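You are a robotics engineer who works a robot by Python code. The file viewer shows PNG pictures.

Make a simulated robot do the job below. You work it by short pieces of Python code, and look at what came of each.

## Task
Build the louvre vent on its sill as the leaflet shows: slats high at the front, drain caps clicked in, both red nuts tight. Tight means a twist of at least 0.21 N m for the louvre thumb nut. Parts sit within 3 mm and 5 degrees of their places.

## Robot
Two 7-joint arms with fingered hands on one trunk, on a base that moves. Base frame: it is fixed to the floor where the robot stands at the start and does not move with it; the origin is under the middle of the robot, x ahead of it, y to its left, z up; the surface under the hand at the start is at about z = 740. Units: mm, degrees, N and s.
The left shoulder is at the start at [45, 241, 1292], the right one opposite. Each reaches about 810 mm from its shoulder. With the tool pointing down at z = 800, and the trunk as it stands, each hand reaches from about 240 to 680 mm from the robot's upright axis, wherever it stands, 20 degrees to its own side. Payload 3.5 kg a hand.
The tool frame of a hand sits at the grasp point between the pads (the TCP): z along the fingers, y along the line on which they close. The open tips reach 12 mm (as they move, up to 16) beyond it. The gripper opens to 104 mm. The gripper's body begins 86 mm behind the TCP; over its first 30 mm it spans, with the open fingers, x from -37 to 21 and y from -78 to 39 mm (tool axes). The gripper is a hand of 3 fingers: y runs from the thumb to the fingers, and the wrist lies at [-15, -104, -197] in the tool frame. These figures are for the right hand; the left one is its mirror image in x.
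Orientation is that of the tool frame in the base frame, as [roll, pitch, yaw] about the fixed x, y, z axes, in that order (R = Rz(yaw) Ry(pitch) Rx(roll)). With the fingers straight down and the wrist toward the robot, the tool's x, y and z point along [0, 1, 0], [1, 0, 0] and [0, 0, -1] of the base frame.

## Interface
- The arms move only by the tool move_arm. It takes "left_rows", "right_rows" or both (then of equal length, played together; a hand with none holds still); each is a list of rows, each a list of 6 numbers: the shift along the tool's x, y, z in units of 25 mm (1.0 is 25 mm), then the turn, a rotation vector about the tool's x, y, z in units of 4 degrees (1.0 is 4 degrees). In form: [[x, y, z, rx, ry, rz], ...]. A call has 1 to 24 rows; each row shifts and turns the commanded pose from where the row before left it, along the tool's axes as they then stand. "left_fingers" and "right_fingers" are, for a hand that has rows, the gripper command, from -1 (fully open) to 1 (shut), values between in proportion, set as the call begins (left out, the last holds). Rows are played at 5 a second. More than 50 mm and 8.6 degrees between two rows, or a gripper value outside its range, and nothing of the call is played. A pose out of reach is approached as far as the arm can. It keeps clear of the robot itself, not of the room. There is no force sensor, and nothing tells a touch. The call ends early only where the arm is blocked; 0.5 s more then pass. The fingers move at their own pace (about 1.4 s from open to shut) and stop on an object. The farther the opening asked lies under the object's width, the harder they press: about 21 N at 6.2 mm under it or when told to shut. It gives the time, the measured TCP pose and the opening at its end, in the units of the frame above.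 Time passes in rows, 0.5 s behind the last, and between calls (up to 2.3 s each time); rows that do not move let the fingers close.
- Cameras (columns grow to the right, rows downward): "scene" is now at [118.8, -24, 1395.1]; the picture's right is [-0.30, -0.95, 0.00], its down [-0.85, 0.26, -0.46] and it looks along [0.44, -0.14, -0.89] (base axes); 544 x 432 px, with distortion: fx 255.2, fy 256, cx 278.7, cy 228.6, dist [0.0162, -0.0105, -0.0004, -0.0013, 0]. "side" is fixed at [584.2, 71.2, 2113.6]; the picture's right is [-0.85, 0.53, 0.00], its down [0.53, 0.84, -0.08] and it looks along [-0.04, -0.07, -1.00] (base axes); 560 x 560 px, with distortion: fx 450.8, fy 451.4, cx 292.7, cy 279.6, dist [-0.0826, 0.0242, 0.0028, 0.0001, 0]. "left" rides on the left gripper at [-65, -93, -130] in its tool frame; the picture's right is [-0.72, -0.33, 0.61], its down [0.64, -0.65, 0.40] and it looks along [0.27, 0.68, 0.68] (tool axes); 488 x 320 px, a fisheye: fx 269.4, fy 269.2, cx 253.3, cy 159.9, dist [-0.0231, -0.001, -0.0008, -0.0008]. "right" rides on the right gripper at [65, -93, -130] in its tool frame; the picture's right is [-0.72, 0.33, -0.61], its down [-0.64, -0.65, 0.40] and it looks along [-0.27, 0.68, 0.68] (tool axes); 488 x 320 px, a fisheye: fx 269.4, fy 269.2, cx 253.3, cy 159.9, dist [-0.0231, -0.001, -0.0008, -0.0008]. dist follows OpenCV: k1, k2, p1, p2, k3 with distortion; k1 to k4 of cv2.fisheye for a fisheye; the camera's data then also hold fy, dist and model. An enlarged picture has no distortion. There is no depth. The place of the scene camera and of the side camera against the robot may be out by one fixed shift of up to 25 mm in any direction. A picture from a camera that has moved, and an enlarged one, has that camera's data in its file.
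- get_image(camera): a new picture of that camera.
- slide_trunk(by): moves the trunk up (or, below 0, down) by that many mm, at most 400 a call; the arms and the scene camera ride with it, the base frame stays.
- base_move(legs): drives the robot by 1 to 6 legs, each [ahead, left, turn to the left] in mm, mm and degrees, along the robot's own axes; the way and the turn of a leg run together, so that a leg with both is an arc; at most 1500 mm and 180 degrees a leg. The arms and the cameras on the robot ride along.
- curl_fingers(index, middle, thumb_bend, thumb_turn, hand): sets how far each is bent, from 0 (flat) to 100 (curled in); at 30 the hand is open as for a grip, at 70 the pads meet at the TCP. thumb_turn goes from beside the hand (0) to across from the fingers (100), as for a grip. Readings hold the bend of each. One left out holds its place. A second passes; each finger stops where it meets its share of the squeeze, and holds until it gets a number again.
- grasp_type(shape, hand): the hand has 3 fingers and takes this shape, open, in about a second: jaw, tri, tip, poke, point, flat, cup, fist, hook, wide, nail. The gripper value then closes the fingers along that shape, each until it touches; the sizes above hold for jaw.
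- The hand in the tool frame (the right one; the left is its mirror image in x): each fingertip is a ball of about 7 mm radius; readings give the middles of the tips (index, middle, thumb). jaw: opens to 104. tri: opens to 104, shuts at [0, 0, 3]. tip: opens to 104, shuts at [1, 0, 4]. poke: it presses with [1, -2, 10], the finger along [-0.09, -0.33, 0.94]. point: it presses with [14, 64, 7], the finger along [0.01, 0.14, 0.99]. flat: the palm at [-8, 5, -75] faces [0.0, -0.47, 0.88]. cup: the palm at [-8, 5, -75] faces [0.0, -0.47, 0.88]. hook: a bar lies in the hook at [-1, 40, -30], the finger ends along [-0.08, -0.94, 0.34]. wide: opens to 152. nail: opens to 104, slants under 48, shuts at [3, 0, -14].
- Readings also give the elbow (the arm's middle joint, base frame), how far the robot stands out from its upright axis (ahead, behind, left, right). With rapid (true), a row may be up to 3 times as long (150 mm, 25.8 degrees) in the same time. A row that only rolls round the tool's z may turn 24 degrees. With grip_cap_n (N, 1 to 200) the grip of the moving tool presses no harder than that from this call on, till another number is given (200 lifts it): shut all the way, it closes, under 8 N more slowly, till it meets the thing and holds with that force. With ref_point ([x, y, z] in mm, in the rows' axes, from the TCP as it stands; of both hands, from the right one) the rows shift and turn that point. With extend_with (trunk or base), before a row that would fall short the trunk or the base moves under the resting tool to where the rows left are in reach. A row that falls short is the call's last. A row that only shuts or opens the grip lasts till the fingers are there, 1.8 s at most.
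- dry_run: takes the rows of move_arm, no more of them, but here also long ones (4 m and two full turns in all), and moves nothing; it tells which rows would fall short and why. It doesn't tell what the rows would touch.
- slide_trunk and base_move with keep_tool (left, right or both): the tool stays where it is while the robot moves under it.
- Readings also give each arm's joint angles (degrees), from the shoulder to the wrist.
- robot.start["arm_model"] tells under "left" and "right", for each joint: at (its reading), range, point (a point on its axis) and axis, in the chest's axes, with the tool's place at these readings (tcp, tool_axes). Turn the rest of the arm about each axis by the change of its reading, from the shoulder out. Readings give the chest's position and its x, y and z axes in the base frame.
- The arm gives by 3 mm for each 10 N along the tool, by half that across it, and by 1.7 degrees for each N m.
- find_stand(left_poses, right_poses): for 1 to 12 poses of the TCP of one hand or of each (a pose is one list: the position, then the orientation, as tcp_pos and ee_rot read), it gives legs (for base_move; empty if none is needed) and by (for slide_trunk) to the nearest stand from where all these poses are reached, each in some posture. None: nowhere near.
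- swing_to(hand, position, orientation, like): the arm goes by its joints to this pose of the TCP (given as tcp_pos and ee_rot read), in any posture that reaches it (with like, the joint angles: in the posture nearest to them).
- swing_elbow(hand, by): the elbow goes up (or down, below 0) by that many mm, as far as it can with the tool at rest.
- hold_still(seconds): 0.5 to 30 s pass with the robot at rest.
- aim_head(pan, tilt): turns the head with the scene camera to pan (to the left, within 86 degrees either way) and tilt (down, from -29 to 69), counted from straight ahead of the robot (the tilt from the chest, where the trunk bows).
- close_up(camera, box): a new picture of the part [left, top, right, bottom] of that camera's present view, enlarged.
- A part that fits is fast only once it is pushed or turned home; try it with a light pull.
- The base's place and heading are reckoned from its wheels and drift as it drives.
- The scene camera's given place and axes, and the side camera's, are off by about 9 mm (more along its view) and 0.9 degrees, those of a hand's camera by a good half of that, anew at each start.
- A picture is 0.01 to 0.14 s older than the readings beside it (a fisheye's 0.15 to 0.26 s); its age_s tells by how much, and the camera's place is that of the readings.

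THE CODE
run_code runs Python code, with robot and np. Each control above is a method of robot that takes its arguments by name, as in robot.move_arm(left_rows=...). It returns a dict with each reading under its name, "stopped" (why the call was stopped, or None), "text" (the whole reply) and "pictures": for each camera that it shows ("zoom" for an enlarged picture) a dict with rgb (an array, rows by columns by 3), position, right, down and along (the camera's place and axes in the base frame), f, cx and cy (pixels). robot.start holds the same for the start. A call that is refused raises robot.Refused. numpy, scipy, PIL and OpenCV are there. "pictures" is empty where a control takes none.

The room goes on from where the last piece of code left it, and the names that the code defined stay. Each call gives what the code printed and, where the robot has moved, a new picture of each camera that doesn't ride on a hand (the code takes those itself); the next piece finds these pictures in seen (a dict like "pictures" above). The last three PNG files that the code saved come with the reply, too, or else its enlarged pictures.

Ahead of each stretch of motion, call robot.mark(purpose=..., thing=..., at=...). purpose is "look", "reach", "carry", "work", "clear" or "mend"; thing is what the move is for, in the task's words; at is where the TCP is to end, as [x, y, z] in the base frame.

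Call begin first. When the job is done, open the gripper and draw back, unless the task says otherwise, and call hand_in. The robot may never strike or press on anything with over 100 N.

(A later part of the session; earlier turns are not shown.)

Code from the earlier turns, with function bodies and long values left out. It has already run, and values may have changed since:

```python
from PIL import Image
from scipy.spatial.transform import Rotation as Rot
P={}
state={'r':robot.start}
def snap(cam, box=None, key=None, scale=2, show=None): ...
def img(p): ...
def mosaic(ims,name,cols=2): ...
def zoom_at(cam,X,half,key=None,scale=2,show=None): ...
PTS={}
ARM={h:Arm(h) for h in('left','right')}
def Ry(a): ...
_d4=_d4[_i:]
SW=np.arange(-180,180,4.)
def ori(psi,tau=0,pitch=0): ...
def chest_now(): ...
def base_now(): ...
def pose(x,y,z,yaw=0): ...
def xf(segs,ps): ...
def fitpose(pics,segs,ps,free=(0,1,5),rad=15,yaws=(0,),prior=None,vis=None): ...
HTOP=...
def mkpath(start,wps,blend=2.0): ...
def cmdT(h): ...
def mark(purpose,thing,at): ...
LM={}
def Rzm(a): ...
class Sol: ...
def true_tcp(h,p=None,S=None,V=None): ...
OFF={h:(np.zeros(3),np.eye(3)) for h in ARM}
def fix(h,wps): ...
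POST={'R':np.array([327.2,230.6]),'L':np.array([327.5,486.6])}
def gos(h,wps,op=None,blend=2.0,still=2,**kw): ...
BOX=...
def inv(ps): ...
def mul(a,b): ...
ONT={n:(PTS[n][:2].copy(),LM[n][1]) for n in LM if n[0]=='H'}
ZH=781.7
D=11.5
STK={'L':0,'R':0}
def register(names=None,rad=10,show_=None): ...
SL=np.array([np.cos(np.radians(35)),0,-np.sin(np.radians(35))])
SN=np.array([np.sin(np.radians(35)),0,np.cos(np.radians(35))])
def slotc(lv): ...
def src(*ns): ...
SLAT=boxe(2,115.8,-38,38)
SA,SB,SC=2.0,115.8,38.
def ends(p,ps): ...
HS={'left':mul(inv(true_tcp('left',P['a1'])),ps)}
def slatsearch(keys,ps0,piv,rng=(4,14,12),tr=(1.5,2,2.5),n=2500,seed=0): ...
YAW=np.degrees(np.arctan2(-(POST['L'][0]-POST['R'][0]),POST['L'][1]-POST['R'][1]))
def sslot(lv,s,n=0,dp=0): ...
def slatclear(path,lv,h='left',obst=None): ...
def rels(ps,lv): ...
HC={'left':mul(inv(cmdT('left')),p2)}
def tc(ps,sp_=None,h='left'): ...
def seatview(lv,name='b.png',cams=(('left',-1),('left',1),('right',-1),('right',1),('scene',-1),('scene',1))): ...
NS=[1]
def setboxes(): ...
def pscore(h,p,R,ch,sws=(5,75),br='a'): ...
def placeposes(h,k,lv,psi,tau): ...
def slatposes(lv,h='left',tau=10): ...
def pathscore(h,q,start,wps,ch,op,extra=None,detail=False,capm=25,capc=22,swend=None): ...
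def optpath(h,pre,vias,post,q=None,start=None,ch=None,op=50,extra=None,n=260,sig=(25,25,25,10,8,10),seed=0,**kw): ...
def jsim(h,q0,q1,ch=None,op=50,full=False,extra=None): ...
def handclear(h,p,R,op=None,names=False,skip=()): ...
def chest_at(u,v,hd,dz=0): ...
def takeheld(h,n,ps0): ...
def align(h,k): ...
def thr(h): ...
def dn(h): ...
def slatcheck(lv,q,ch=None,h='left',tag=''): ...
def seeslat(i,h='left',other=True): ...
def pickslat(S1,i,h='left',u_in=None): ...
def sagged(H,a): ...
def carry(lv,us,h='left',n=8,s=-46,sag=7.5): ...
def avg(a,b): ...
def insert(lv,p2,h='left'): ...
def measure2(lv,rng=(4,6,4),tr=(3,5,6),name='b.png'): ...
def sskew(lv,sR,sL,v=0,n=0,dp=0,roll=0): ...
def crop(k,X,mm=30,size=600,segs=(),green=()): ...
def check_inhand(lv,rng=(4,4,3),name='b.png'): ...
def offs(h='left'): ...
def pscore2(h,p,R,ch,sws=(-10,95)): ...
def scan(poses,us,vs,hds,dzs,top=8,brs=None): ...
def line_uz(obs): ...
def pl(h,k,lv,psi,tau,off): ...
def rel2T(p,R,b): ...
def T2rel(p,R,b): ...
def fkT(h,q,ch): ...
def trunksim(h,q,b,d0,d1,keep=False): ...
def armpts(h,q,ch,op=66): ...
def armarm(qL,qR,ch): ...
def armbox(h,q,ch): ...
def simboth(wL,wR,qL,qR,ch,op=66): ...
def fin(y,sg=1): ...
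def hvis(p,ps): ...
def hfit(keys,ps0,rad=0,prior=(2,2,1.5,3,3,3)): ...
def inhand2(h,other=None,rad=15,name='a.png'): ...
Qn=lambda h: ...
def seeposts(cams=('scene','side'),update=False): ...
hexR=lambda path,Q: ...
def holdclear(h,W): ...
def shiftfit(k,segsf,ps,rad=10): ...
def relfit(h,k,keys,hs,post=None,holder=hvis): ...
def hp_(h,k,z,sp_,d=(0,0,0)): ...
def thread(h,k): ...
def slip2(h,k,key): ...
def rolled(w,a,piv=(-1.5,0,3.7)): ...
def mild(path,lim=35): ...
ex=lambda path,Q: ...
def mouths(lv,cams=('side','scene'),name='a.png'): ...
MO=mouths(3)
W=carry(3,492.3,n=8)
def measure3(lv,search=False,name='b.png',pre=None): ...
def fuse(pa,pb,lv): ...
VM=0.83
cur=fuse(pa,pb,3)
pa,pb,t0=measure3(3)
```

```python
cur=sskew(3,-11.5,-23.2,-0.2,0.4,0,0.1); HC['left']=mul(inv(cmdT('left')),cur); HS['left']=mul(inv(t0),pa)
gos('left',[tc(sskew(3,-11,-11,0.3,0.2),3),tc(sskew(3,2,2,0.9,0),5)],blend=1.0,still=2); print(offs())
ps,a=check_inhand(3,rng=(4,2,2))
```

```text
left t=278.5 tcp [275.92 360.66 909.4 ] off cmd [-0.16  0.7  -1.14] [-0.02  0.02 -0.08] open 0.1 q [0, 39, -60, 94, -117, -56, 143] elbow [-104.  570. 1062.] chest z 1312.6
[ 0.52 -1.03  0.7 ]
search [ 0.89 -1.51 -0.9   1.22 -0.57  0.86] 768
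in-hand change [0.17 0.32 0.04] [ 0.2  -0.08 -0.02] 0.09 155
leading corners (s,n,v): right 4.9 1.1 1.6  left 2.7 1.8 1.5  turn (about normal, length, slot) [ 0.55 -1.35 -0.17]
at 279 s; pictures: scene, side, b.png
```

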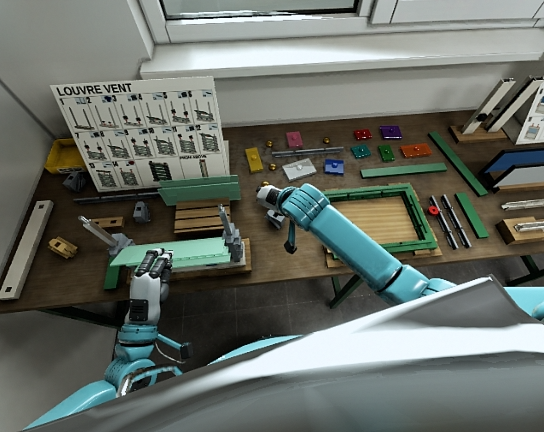

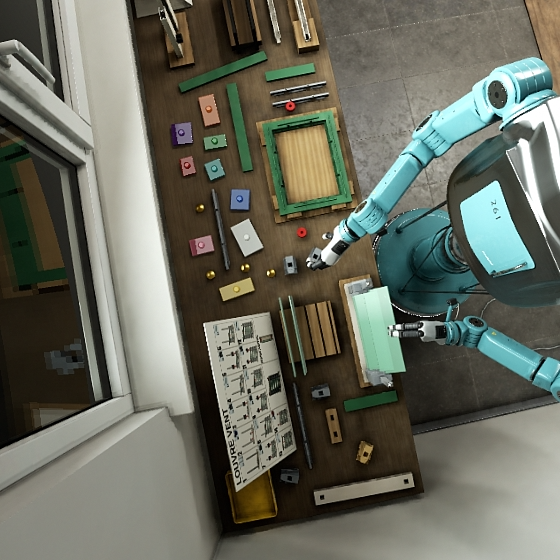

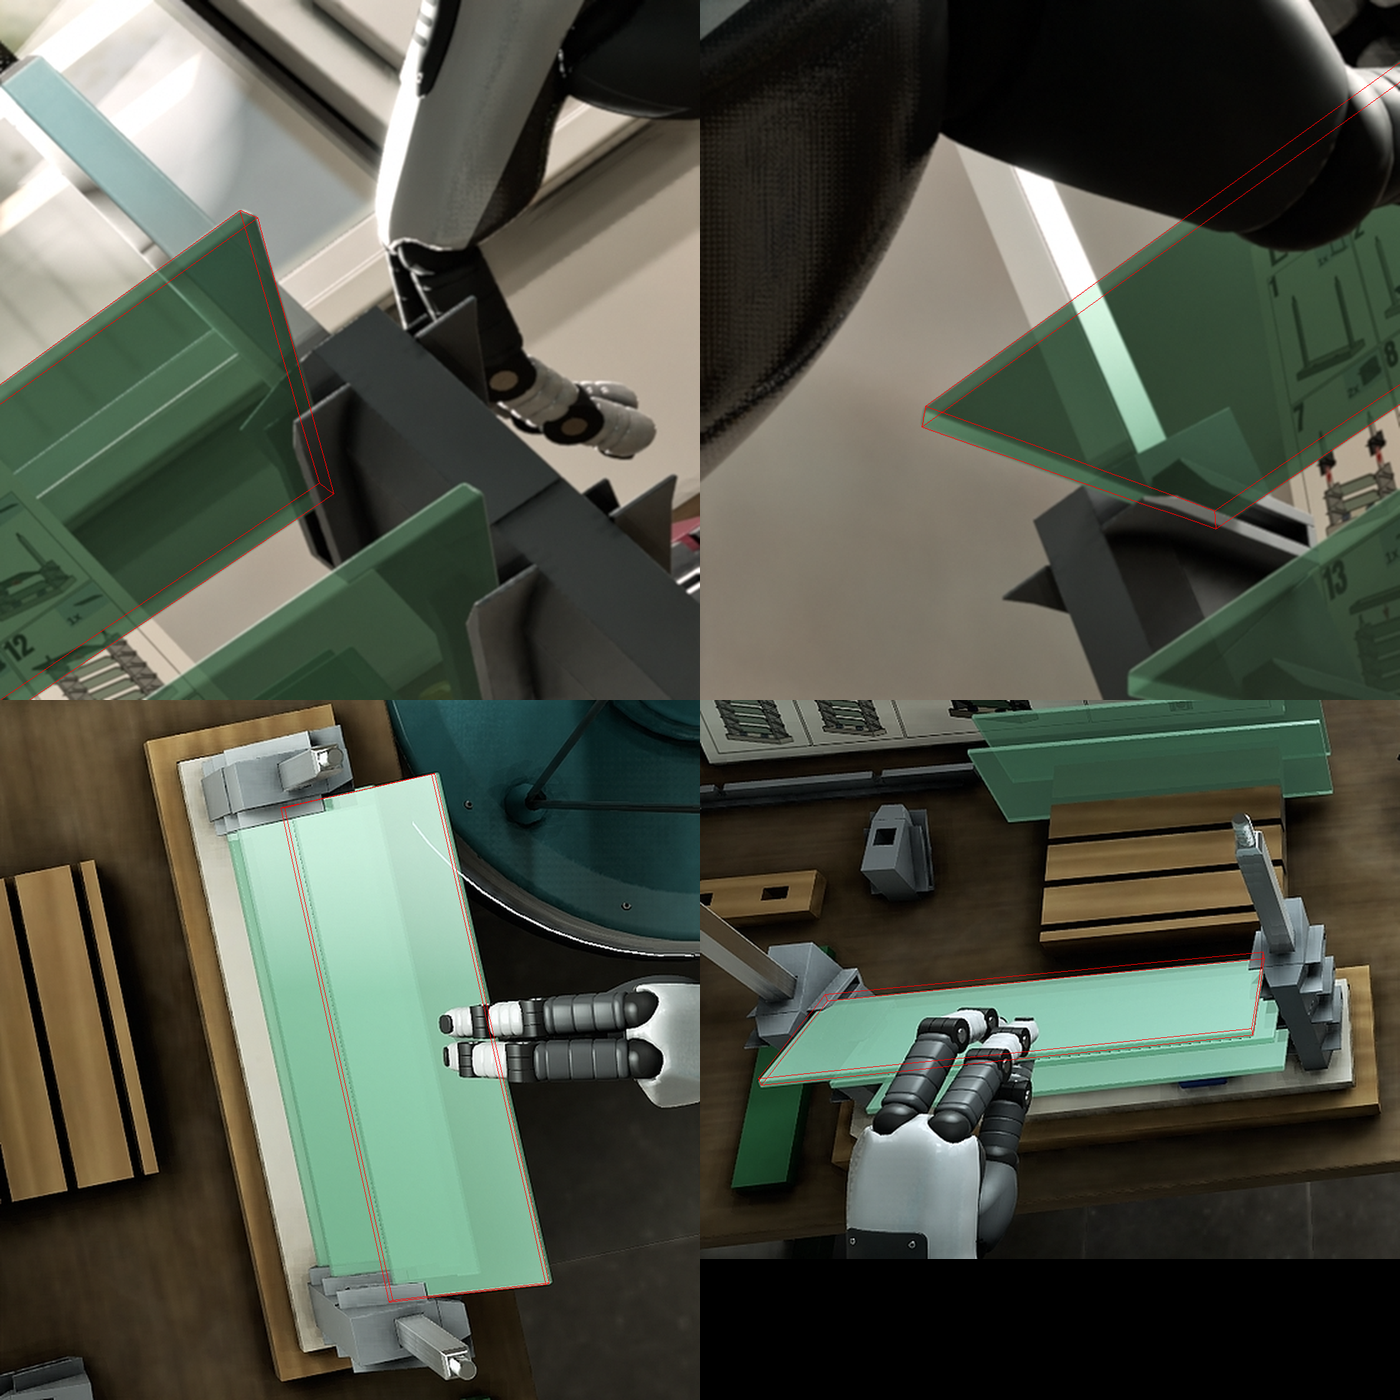

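```python
def skewnow():
    t0=true_tcp('left'); ps1=mul(t0,HS['left'])
    for k,y in zip(('a1','a2'),(-112,112)): zoom_at('left',ps1[0]+ps1[1]@[0,y,0],62,k,2)
    t0=true_tcp('left',P['a1']); ps1=mul(t0,HS['left']); ps=slatsearch(['a1','a2'],ps1,t0[0]+t0[1]@[0,0,3.4],rng=(4,0.8,0.6),tr=(.4,.8,.8),n=500)
    ps,e,c=fitpose(['a1','a2'],None,ps,free=(0,1,2,3,4,5),rad=0,vis=ends,prior=(.5,.5,.5,1,1,1)); d=mul(inv(ps1),ps); a=Rot.from_matrix(d[1]).as_rotvec(degrees=True); print('in hand',d[0],a); return a[0]
def home(lv,v=0.4):
    gos('left',[tc(sskew(lv,14,14,v),6)],blend=1.0,still=1); o=offs(); a=skewnow(); print(o)
    if abs(a)<1.5 and o[0]>-3:
        gos('left',[tc(sskew(lv,22,22,v),6),tc(sskew(lv,26.5,26.5,v),3)],blend=1.0,still=1); print(offs()); skewnow()
    else: print('NOT PUSHED ON')
home(3)
register(['bFR','H7','sgNR','bNR','sgNL']); ks=seatview(3,cams=(('scene',-1),('scene',1),('side',-1),('side',1)))
p2,e,c=fitpose(ks,None,sslot(3,25),free=(0,1,2,3,4,5),rad=0,vis=ends,prior=(2,2,2,1,1,1)); print(e,c); rels(p2,3)
```

```text
left t=279.6 tcp [285.67 359.71 903.2 ] off cmd [-0.24  0.25 -0.46] [-0.14 -0.06 -0.08] open 0.1 q [2, 38, -60, 91, -117, -56, 144] elbow [ -94.  564. 1055.] chest z 1312.6
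search [ 0.2  -0.17 -0.56  1.25 -0.64  0.67] 697
in hand [ 0.05  0.42 -0.07] [ 0.3   0.26 -0.16]
[ 0.06 -0.52  0.25]
left t=280.9 tcp [295.17 359.42 896.6 ] off cmd [-0.98 -0.05  0.11] [-0.14 -0.06  0.02] open 0.1 q [4, 36, -61, 88, -118, -56, 146] elbow [ -90.  559. 1053.] chest z 1312.7
[-0.87 -0.47 -0.05]
search [ 0.12 -0.11  0.11 -0.65  0.32  0.18] 666
in hand [ 1.37 -2.26 -1.32] [0.62 0.72 1.13]
scene {'bFR': ([-0.3, 0.0], np.float64(18.8), 'ok'), 'H7': ([-0.2, -0.0], np.float64(16.8), 'ok'), 'sgNR': ([-0.5, 0.0], np.float64(14.1), 'ok')}
scene {'bNR': ([0.2, 0.0], np.float64(13.8), 'ok'), 'sgNL': ([0.4, -0.0], np.float64(16.5), 'ok')}
stand 5 [0.84 1.94 0.22]
('scene', 280.9) [ 0.    0.    0.02 -0.   -0.01  0.  ]
rms 0.2 []
base [-72.46 159.52  10.08]
0.19018838251646833 206
leading corners (s,n,v): right 24.7 -0.2 -0.3  left 25.4 -0.9 -0.3  turn (about normal, length, slot) [-0.19  0.63  0.18]
at 281 s; pictures: scene, side, b.png
```

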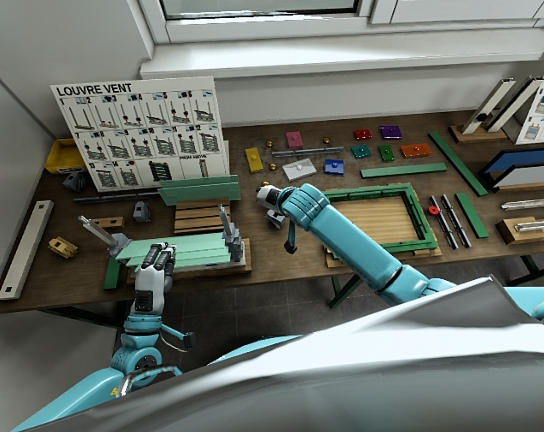

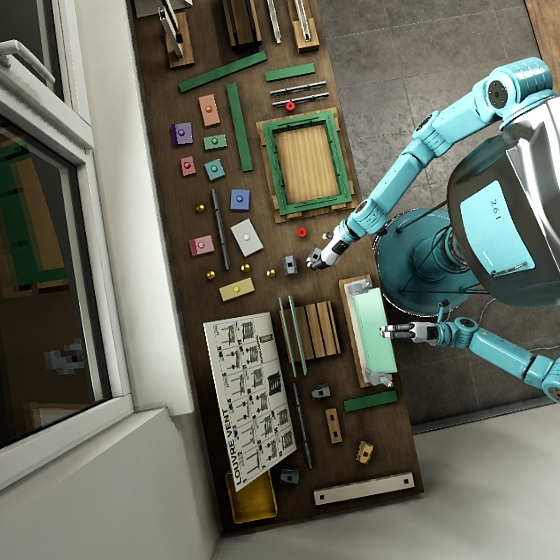

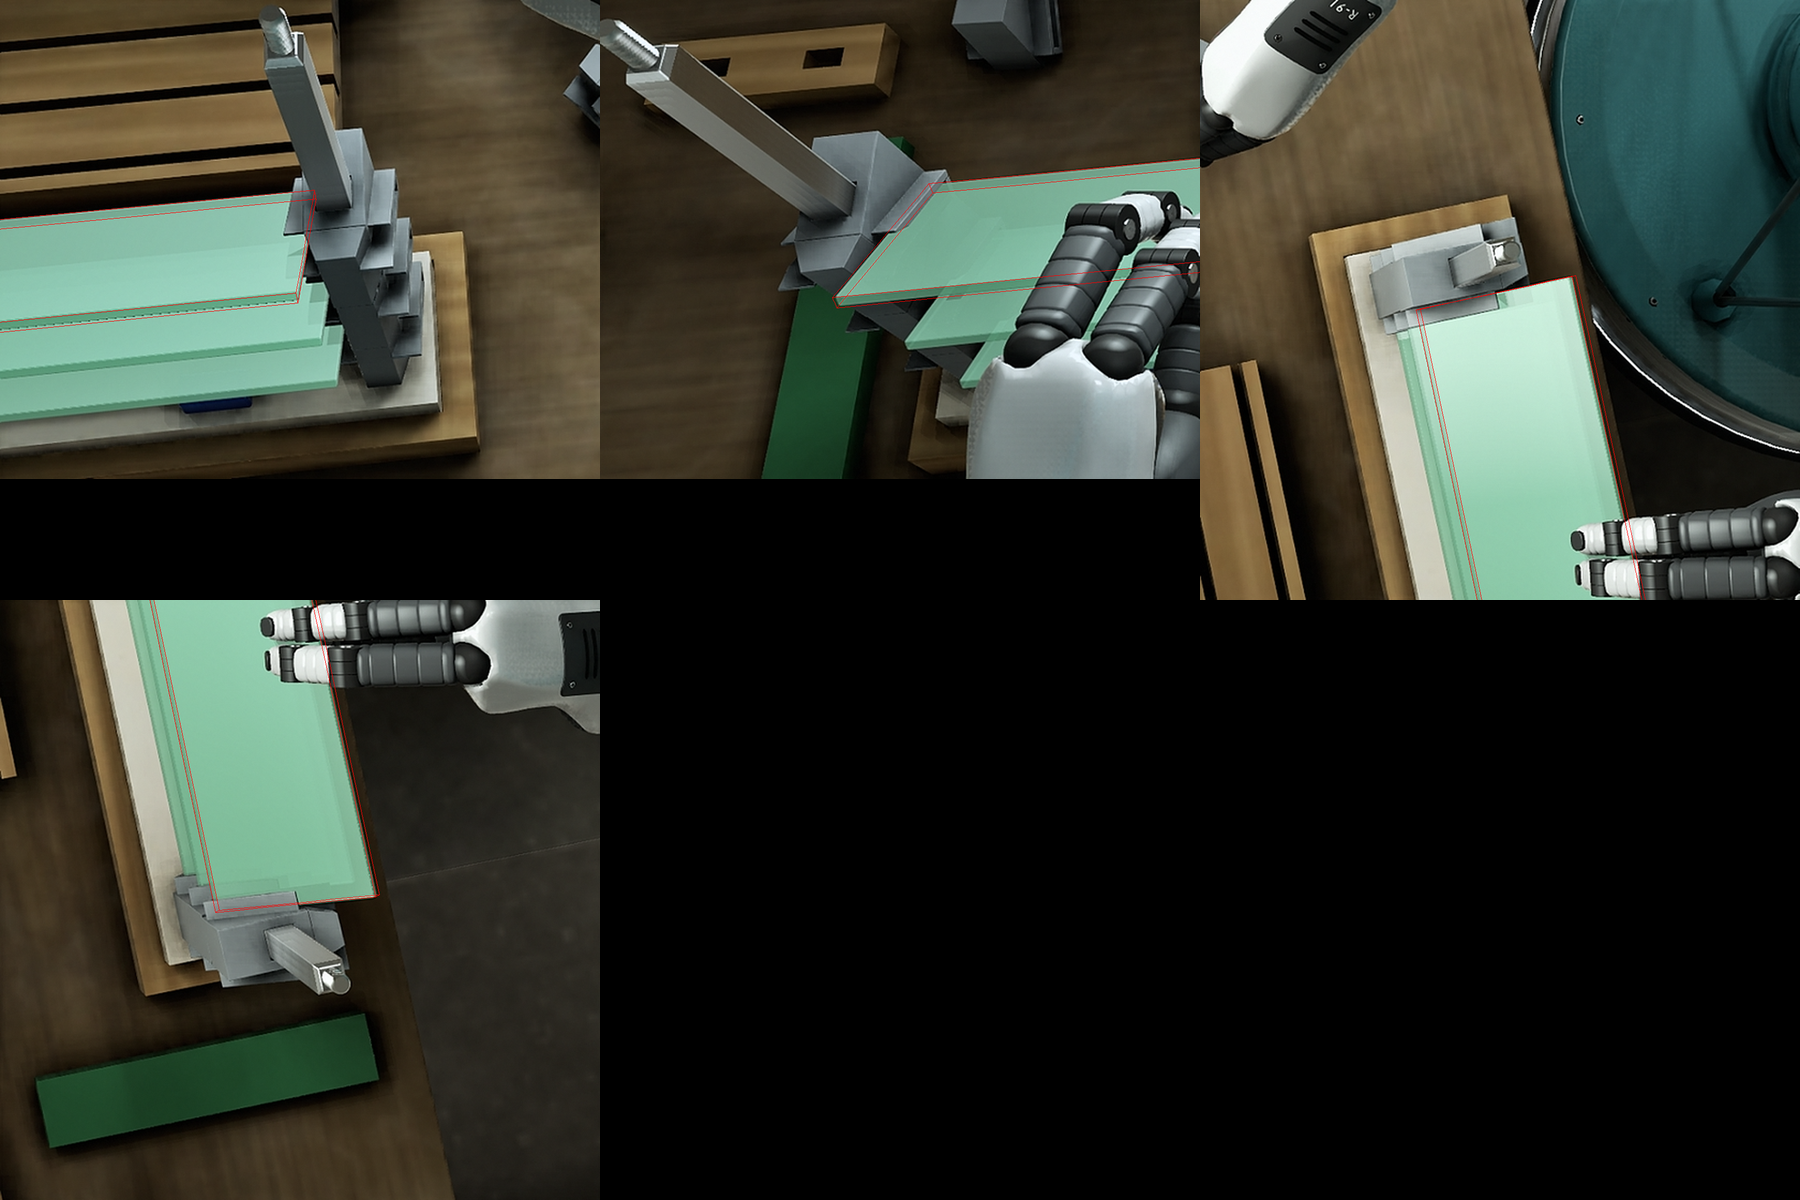

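```python
print(BOX, ONT, STK, NS, state.get('op'), state.get('skip'), D, ZH, OFF)
print({k:v for k,v in state['r'].items() if k not in('pictures','text')})
snap('scene',None,'s0',1) if False else None
r=robot.get_image(camera='scene'); Image.fromarray(r['pictures']['scene']['rgb']).resize((1088,864)).save('a.png')
r=robot.get_image(camera='side'); Image.fromarray(r['pictures']['side']['rgb']).resize((1120,1120)).save('b.png')
```

```text
{'slats': ((524, 211, 739), (562, 446, 821)), 'sill': ((292, 208, 739), (363, 509, 769)), 'board': ((279, 194, 739), (377, 524, 758)), 'wall': ((-900, 893, 0), (1200, 990, 2500)), 'louvre': ((282, 240, 769), (353, 478, 864.4)), 'stackR': ((np.float64(300.4), np.float64(211.7), 769), (np.float64(352.4), np.float64(249.7), 895.4)), 'stackL': ((np.float64(301.5), np.float64(467.5), 769), (np.float64(353.5), np.float64(505.5), 895.4)), 'winsill': ((800, -1500, 950), (1000, 700, 990)), 'backwall': ((850, -1500, 700), (1000, 893, 1500)), 'panels': ((465, -900, 739), (535, -590, 870)), 'sash': ((700, -780, 739), (745, -630, 960)), 'frame': ((255, -350, 739), (535, -20, 778)), 'leaflet': ((598, 300, 739), (760, 720, 1010))} {'H2': (array([430.2, 110.9]), np.float64(-128.8541934772251)), 'H3': (array([510.07, 120.02]), np.float64(-93.03375205668233)), 'H7': (array([496.07, 509.96]), np.float64(177.34987767073608)), 'H10': (array([635.71, 733.63]), np.float64(157.8267815082036)), 'Ht': (array([402.31, 711.69]), np.float64(-126.97341153845738))} {'L': 3, 'R': 3} [2] 68 [] 11.5 781.7 {'left': (array([0. , 0.3, 0.5]), array([[1., 0., 0.],
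       [0., 1., 0.],
       [0., 0., 1.]])), 'right': (array([-0.3,  0.6,  0.8]), array([[1., 0., 0.],
       [0., 1., 0.],
       [0., 0., 1.]]))}
{'stopped': None, 'time_s': 280.9, 'left_tcp_pos': [400.8, 231.4, 896.6], 'left_ee_rot': [114.0, 1.4, 59.6], 'left_opening': 0.1, 'left_shape': 'jaw', 'left_bend': [70.0, 70.0, 70.0, 100.0], 'left_fingertips': [[-4.2, 6.1, 4.6], [10.2, 5.5, 4.2], [0.1, -6.0, 1.8]], 'left_joint angles': [3.6, 36.1, -60.9, 88.4, -117.9, -56.2, 146.0], 'left_elbow': [110.4, 553.4, 1052.7], 'right_tcp_pos': [427.8, -53.3, 845.2], 'right_ee_rot': [-180.0, 28.1, 120.8], 'right_opening': 65.5, 'right_shape': 'jaw', 'right_bend': [45.0, 44.0, 45.0, 99.0], 'right_fingertips': [[5.3, 40.1, 3.8], [-11.1, 40.3, 3.6], [0.1, -41.2, 3.1]], 'right_joint angles': [9.8, 12.0, -29.5, 98.1, -4.6, -56.0, -15.3], 'right_elbow': [33.4, -133.4, 1017.9], "left joints allow a turn about the tool's z of": [250.0, -170.0], 'trunk travel left (down, up)': [-407.0, 347.0], 'robot x, y, heading': [-13.6, 172.8, -10.4], 'stands out': [529.0, 240.0, 475.0, 356.0], 'chest position': [7.2, 168.0, 1312.7], 'chest axes': [[0.9822, -0.1786, -0.0581], [0.1789, 0.9839, 0.0], [0.0572, -0.0104, 0.9983]], 'head pan, tilt': [-17.3, 62.8]}
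at 281 s; pictures: a.png, b.png
```

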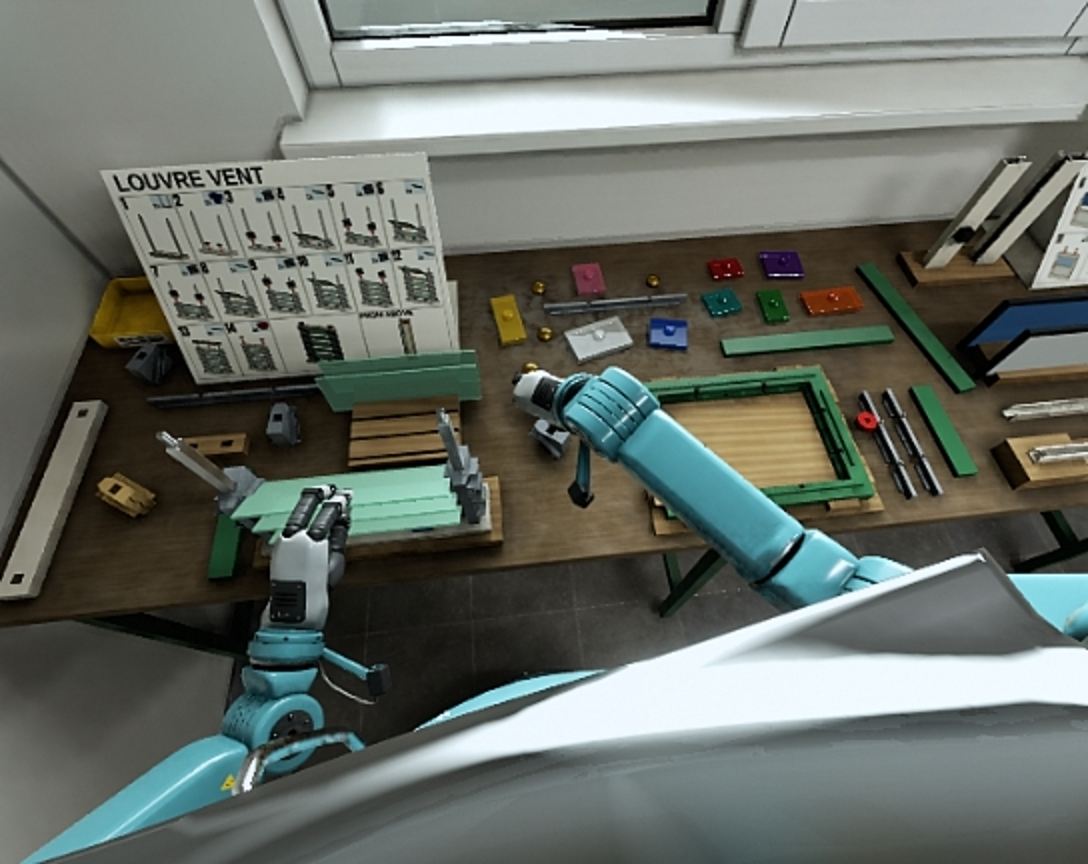

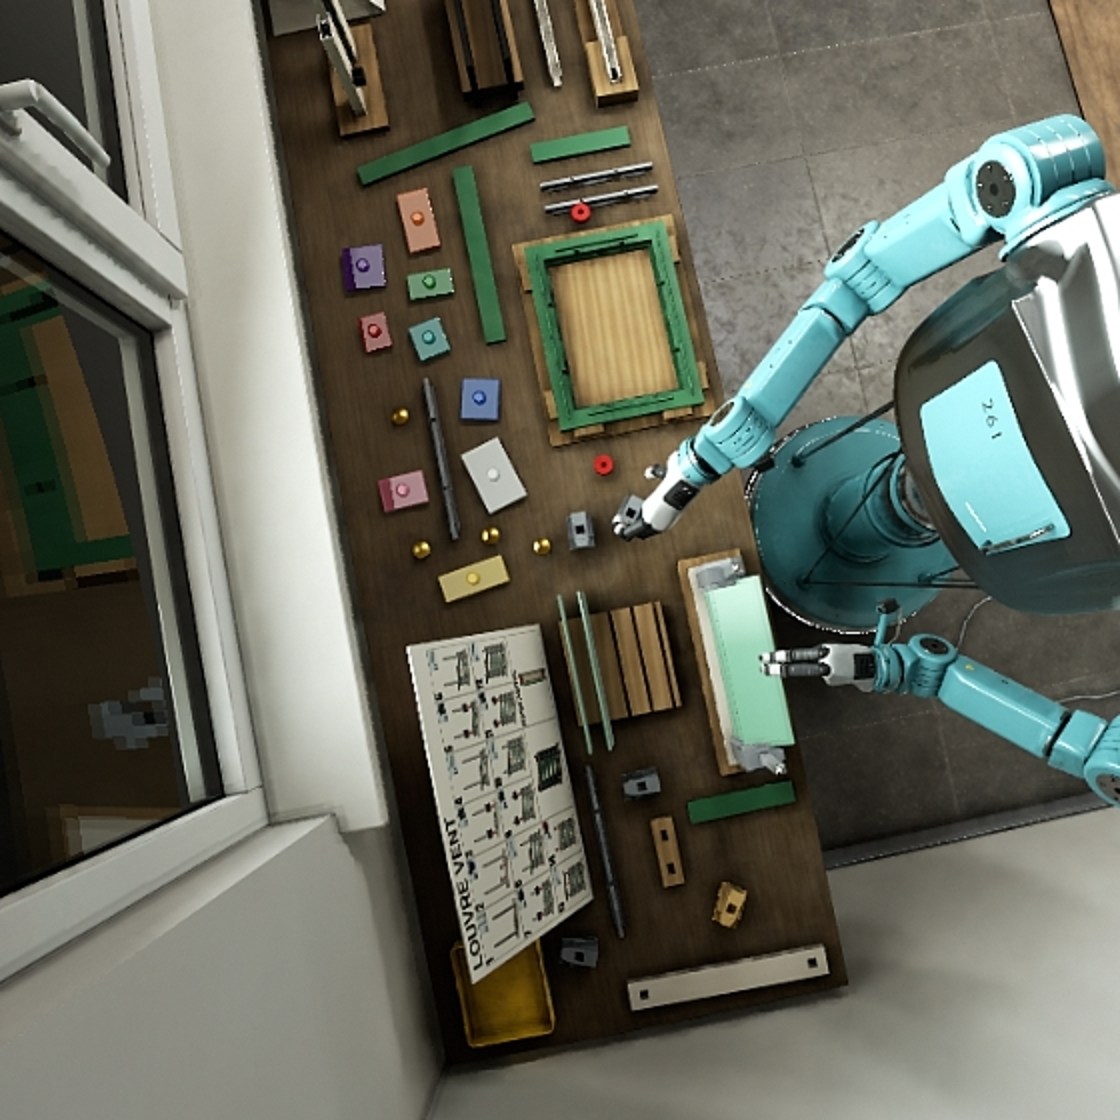

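```python
print(list(P.keys()))
print(np.round(np.array(HTOP),1).tolist()); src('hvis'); 
ks=[k for k in ('leftH','rightH','leftG','rightG','leftG2','rightG2') if k in P]
mosaic([img(k).resize((600,int(600*img(k).height/img(k).width))) for k in ks],'a.png',3)
```

```text
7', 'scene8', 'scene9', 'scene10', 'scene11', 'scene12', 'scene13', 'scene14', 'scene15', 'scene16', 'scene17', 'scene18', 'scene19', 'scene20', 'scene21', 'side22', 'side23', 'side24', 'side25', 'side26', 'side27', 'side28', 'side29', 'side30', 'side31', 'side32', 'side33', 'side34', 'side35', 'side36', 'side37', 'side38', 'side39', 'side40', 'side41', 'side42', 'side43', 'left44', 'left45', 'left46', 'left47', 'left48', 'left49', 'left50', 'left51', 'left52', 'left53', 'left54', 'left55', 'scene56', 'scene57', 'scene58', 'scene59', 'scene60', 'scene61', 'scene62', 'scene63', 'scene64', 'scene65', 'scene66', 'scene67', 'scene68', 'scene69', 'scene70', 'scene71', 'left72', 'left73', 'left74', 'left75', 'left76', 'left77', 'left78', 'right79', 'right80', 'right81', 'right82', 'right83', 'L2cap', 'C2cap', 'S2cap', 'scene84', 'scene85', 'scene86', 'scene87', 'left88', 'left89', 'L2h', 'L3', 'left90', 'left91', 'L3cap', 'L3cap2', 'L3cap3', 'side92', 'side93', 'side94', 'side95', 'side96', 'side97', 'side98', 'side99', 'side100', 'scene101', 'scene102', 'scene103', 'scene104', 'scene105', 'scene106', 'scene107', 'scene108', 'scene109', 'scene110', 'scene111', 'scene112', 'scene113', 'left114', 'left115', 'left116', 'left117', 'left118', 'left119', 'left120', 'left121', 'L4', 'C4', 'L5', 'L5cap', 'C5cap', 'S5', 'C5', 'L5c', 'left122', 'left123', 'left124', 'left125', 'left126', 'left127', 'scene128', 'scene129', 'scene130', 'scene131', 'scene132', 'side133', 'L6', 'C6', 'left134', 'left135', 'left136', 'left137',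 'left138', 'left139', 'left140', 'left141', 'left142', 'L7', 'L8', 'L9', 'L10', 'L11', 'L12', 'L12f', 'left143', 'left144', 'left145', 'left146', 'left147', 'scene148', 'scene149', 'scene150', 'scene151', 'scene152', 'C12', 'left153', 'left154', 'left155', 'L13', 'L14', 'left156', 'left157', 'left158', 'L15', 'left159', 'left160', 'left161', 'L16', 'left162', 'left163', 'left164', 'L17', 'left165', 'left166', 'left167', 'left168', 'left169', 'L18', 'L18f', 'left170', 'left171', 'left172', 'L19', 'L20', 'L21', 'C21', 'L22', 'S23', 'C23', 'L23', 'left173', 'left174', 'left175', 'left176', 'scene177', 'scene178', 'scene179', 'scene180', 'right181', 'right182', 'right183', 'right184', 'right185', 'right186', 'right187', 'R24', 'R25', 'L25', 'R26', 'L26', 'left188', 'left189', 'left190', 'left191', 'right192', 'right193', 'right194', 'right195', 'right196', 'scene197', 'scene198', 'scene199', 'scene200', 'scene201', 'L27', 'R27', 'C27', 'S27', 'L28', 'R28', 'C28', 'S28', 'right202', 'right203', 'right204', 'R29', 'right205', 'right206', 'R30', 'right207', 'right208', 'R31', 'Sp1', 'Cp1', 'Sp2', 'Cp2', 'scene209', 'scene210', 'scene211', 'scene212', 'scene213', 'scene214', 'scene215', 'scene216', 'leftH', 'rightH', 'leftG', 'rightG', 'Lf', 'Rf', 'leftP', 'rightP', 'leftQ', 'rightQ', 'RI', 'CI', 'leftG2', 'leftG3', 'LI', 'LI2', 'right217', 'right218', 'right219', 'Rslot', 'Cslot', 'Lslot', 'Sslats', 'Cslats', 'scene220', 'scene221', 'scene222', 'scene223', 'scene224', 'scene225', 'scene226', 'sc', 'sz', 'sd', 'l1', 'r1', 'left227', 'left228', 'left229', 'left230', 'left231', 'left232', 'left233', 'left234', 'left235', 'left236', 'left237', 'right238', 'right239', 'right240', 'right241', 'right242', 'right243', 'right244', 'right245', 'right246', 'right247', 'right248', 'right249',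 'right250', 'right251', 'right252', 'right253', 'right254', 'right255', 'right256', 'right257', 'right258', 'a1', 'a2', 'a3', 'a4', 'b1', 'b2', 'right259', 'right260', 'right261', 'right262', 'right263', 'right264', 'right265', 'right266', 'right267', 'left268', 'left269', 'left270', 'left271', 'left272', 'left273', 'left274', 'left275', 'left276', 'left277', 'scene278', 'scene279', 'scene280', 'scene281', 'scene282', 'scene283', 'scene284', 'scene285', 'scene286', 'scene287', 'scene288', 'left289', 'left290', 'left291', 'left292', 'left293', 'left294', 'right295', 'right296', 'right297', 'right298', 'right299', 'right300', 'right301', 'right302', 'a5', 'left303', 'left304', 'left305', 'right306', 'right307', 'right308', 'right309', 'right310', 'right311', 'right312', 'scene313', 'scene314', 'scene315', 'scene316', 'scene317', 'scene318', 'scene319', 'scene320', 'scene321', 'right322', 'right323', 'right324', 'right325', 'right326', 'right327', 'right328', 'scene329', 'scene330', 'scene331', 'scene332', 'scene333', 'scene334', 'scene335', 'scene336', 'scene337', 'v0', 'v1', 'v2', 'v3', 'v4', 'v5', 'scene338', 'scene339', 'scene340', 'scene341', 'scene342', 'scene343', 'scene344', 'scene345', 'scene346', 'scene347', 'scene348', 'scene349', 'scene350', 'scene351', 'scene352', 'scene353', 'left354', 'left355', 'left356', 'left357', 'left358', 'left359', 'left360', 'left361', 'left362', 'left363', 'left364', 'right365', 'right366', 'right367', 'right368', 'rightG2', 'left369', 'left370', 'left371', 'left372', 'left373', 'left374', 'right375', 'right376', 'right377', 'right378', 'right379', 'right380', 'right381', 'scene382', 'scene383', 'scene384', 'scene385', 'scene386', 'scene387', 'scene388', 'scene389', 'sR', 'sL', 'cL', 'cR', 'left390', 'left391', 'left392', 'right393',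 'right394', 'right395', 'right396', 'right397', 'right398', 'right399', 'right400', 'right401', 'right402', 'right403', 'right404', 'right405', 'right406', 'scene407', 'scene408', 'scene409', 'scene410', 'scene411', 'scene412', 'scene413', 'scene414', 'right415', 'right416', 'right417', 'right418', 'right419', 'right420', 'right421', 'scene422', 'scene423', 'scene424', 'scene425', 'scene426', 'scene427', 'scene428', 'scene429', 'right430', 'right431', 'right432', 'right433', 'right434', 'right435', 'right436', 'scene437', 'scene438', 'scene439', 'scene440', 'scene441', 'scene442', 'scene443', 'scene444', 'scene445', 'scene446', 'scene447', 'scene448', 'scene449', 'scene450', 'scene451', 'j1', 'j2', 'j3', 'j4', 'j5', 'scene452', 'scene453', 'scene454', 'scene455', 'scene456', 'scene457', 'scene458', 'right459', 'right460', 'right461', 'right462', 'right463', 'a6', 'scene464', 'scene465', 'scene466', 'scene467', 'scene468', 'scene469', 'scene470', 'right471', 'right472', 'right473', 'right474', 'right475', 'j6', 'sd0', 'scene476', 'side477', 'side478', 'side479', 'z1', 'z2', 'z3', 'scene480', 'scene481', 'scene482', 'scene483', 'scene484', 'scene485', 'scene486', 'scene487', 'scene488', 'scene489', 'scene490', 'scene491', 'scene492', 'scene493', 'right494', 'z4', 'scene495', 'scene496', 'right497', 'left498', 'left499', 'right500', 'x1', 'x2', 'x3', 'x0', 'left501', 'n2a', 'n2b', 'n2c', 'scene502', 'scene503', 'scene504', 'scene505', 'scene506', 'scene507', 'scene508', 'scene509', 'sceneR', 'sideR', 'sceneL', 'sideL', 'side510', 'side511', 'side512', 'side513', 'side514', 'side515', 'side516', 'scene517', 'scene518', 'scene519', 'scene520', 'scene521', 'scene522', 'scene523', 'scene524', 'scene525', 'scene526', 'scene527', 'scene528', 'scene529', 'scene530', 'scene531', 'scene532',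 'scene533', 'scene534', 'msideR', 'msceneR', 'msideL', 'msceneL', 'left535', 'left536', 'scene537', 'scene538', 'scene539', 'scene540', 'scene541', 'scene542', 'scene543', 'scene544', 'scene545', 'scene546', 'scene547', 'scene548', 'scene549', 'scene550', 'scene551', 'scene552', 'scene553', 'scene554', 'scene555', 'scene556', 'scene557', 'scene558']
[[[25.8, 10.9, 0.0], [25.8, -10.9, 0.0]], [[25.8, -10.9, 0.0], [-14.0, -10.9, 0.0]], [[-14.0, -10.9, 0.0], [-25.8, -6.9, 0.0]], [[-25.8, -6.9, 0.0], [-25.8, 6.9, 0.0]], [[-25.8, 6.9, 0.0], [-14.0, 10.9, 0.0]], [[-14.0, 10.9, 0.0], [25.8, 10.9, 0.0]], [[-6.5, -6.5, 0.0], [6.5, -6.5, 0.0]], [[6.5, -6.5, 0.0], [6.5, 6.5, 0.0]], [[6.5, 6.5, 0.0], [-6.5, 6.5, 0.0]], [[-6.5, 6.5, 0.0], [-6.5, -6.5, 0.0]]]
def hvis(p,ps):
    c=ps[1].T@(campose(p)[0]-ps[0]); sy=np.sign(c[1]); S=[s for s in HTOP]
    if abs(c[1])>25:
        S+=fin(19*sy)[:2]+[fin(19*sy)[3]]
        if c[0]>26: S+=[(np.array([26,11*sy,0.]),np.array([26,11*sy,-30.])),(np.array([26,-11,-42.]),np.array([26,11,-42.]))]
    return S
at 281 s; pictures: a.png
```

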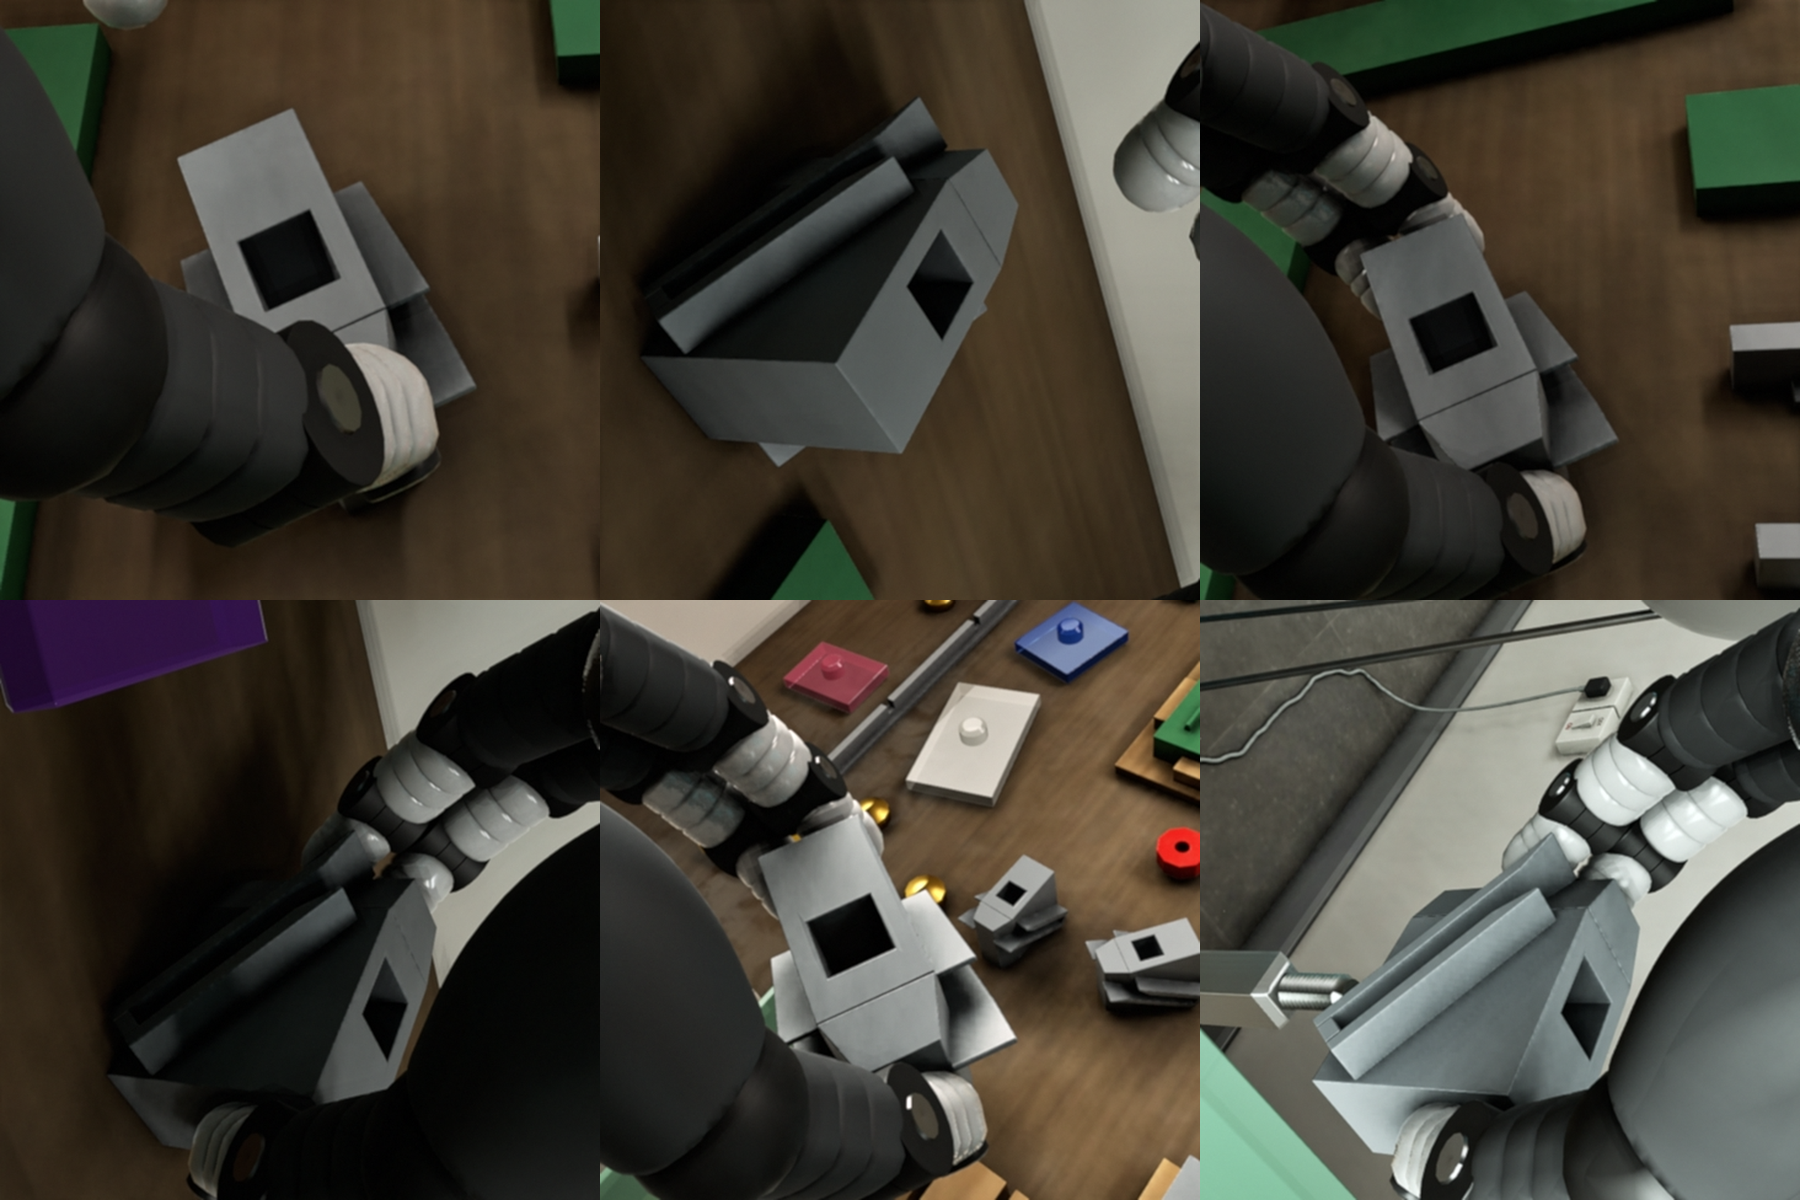

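```python
print(ARM['left'].rng.T, _d4[0], SW[[0,-1]])
def gh(kind,tau=0,pitch=0):
    """tool pose in the holder's frame (origin top centre). tau>0 on W grasps: hand leans to the holder's back"""
    if kind=='N': return np.array([0,0,-D]),ori(0,tau,pitch)
    if kind=='B': return np.array([0,0,-D]),ori(180,tau,pitch)
    s=1 if kind=='W+' else -1
    R=ori(90*s,-s*tau,pitch); return np.array([12,0,-8-abs(tau)*0.1])-R@[0,0,3.5],R
def hpose(n): return pose(*PTS[n],LM[n][1])
for k in('W+','W-'): print(k,gh(k,20)[0].round(1),(gh(k,20)[1]@[15,-104,-197]).round())
b=base_now()
for n,lv in (('H7',4),):
  for kind in ('B','W+','W-'):
    for tau in ((-28,0,28) if kind=='B' else (0,15,28)):
        g=gh(kind,tau); pk=mul(hpose(n),g); up=mul(pose(*POST['L'],1064,0),g); dn=mul(pose(*POST['L'],769.4+42*lv,0),g)
        f=lambda ps,br:max((round(min(pscore('left',*p_,chest_at(*b,dz),(-10,95),br) for p_ in ps)),dz) for dz in range(-100,261,20))
        print(n,kind,tau,'pick',[f([pk],br) for br in 'ab'],'place',[f([up,dn],br) for br in 'ab'])
```

```text
[[ -66.  -23. -147.    2. -164. -115. -172.]
 [ 170.  147.  147.  144.  164.  115.  172.]] 582.8371832938055 [-180.  176.]
W+ [13.2 -0.  -6.7] [  53. -104.  190.]
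W- [13.2  0.  -6.7] [ 81. 104. 180.]
H7 B -28 pick [(13, -100), (9, -80)] place [(0, 20), (3, 40)]
H7 B 0 pick [(15, -100), (15, -100)] place [(2, 60), (3, 80)]
H7 B 28 pick [(38, -100), (25, -80)] place [(-9, 60), (-9, 60)]
H7 W+ 0 pick [(-50, 260), (-50, 260)] place [(19, 220), (19, 220)]
H7 W+ 15 pick [(12, -100), (12, -100)] place [(8, 160), (8, 160)]
H7 W+ 28 pick [(38, -100), (38, -100)] place [(-3, 100), (-3, 100)]
H7 W- 0 pick [(21, -80), (17, -80)] place [(44, 80), (47, 80)]
H7 W- 15 pick [(23, -60), (19, -40)] place [(29, 40), (29, 40)]
H7 W- 28 pick [(24, 0), (21, 0)] place [(13, -20), (13, -20)]
at 281 s; pictures: none, as the robot has not moved
```

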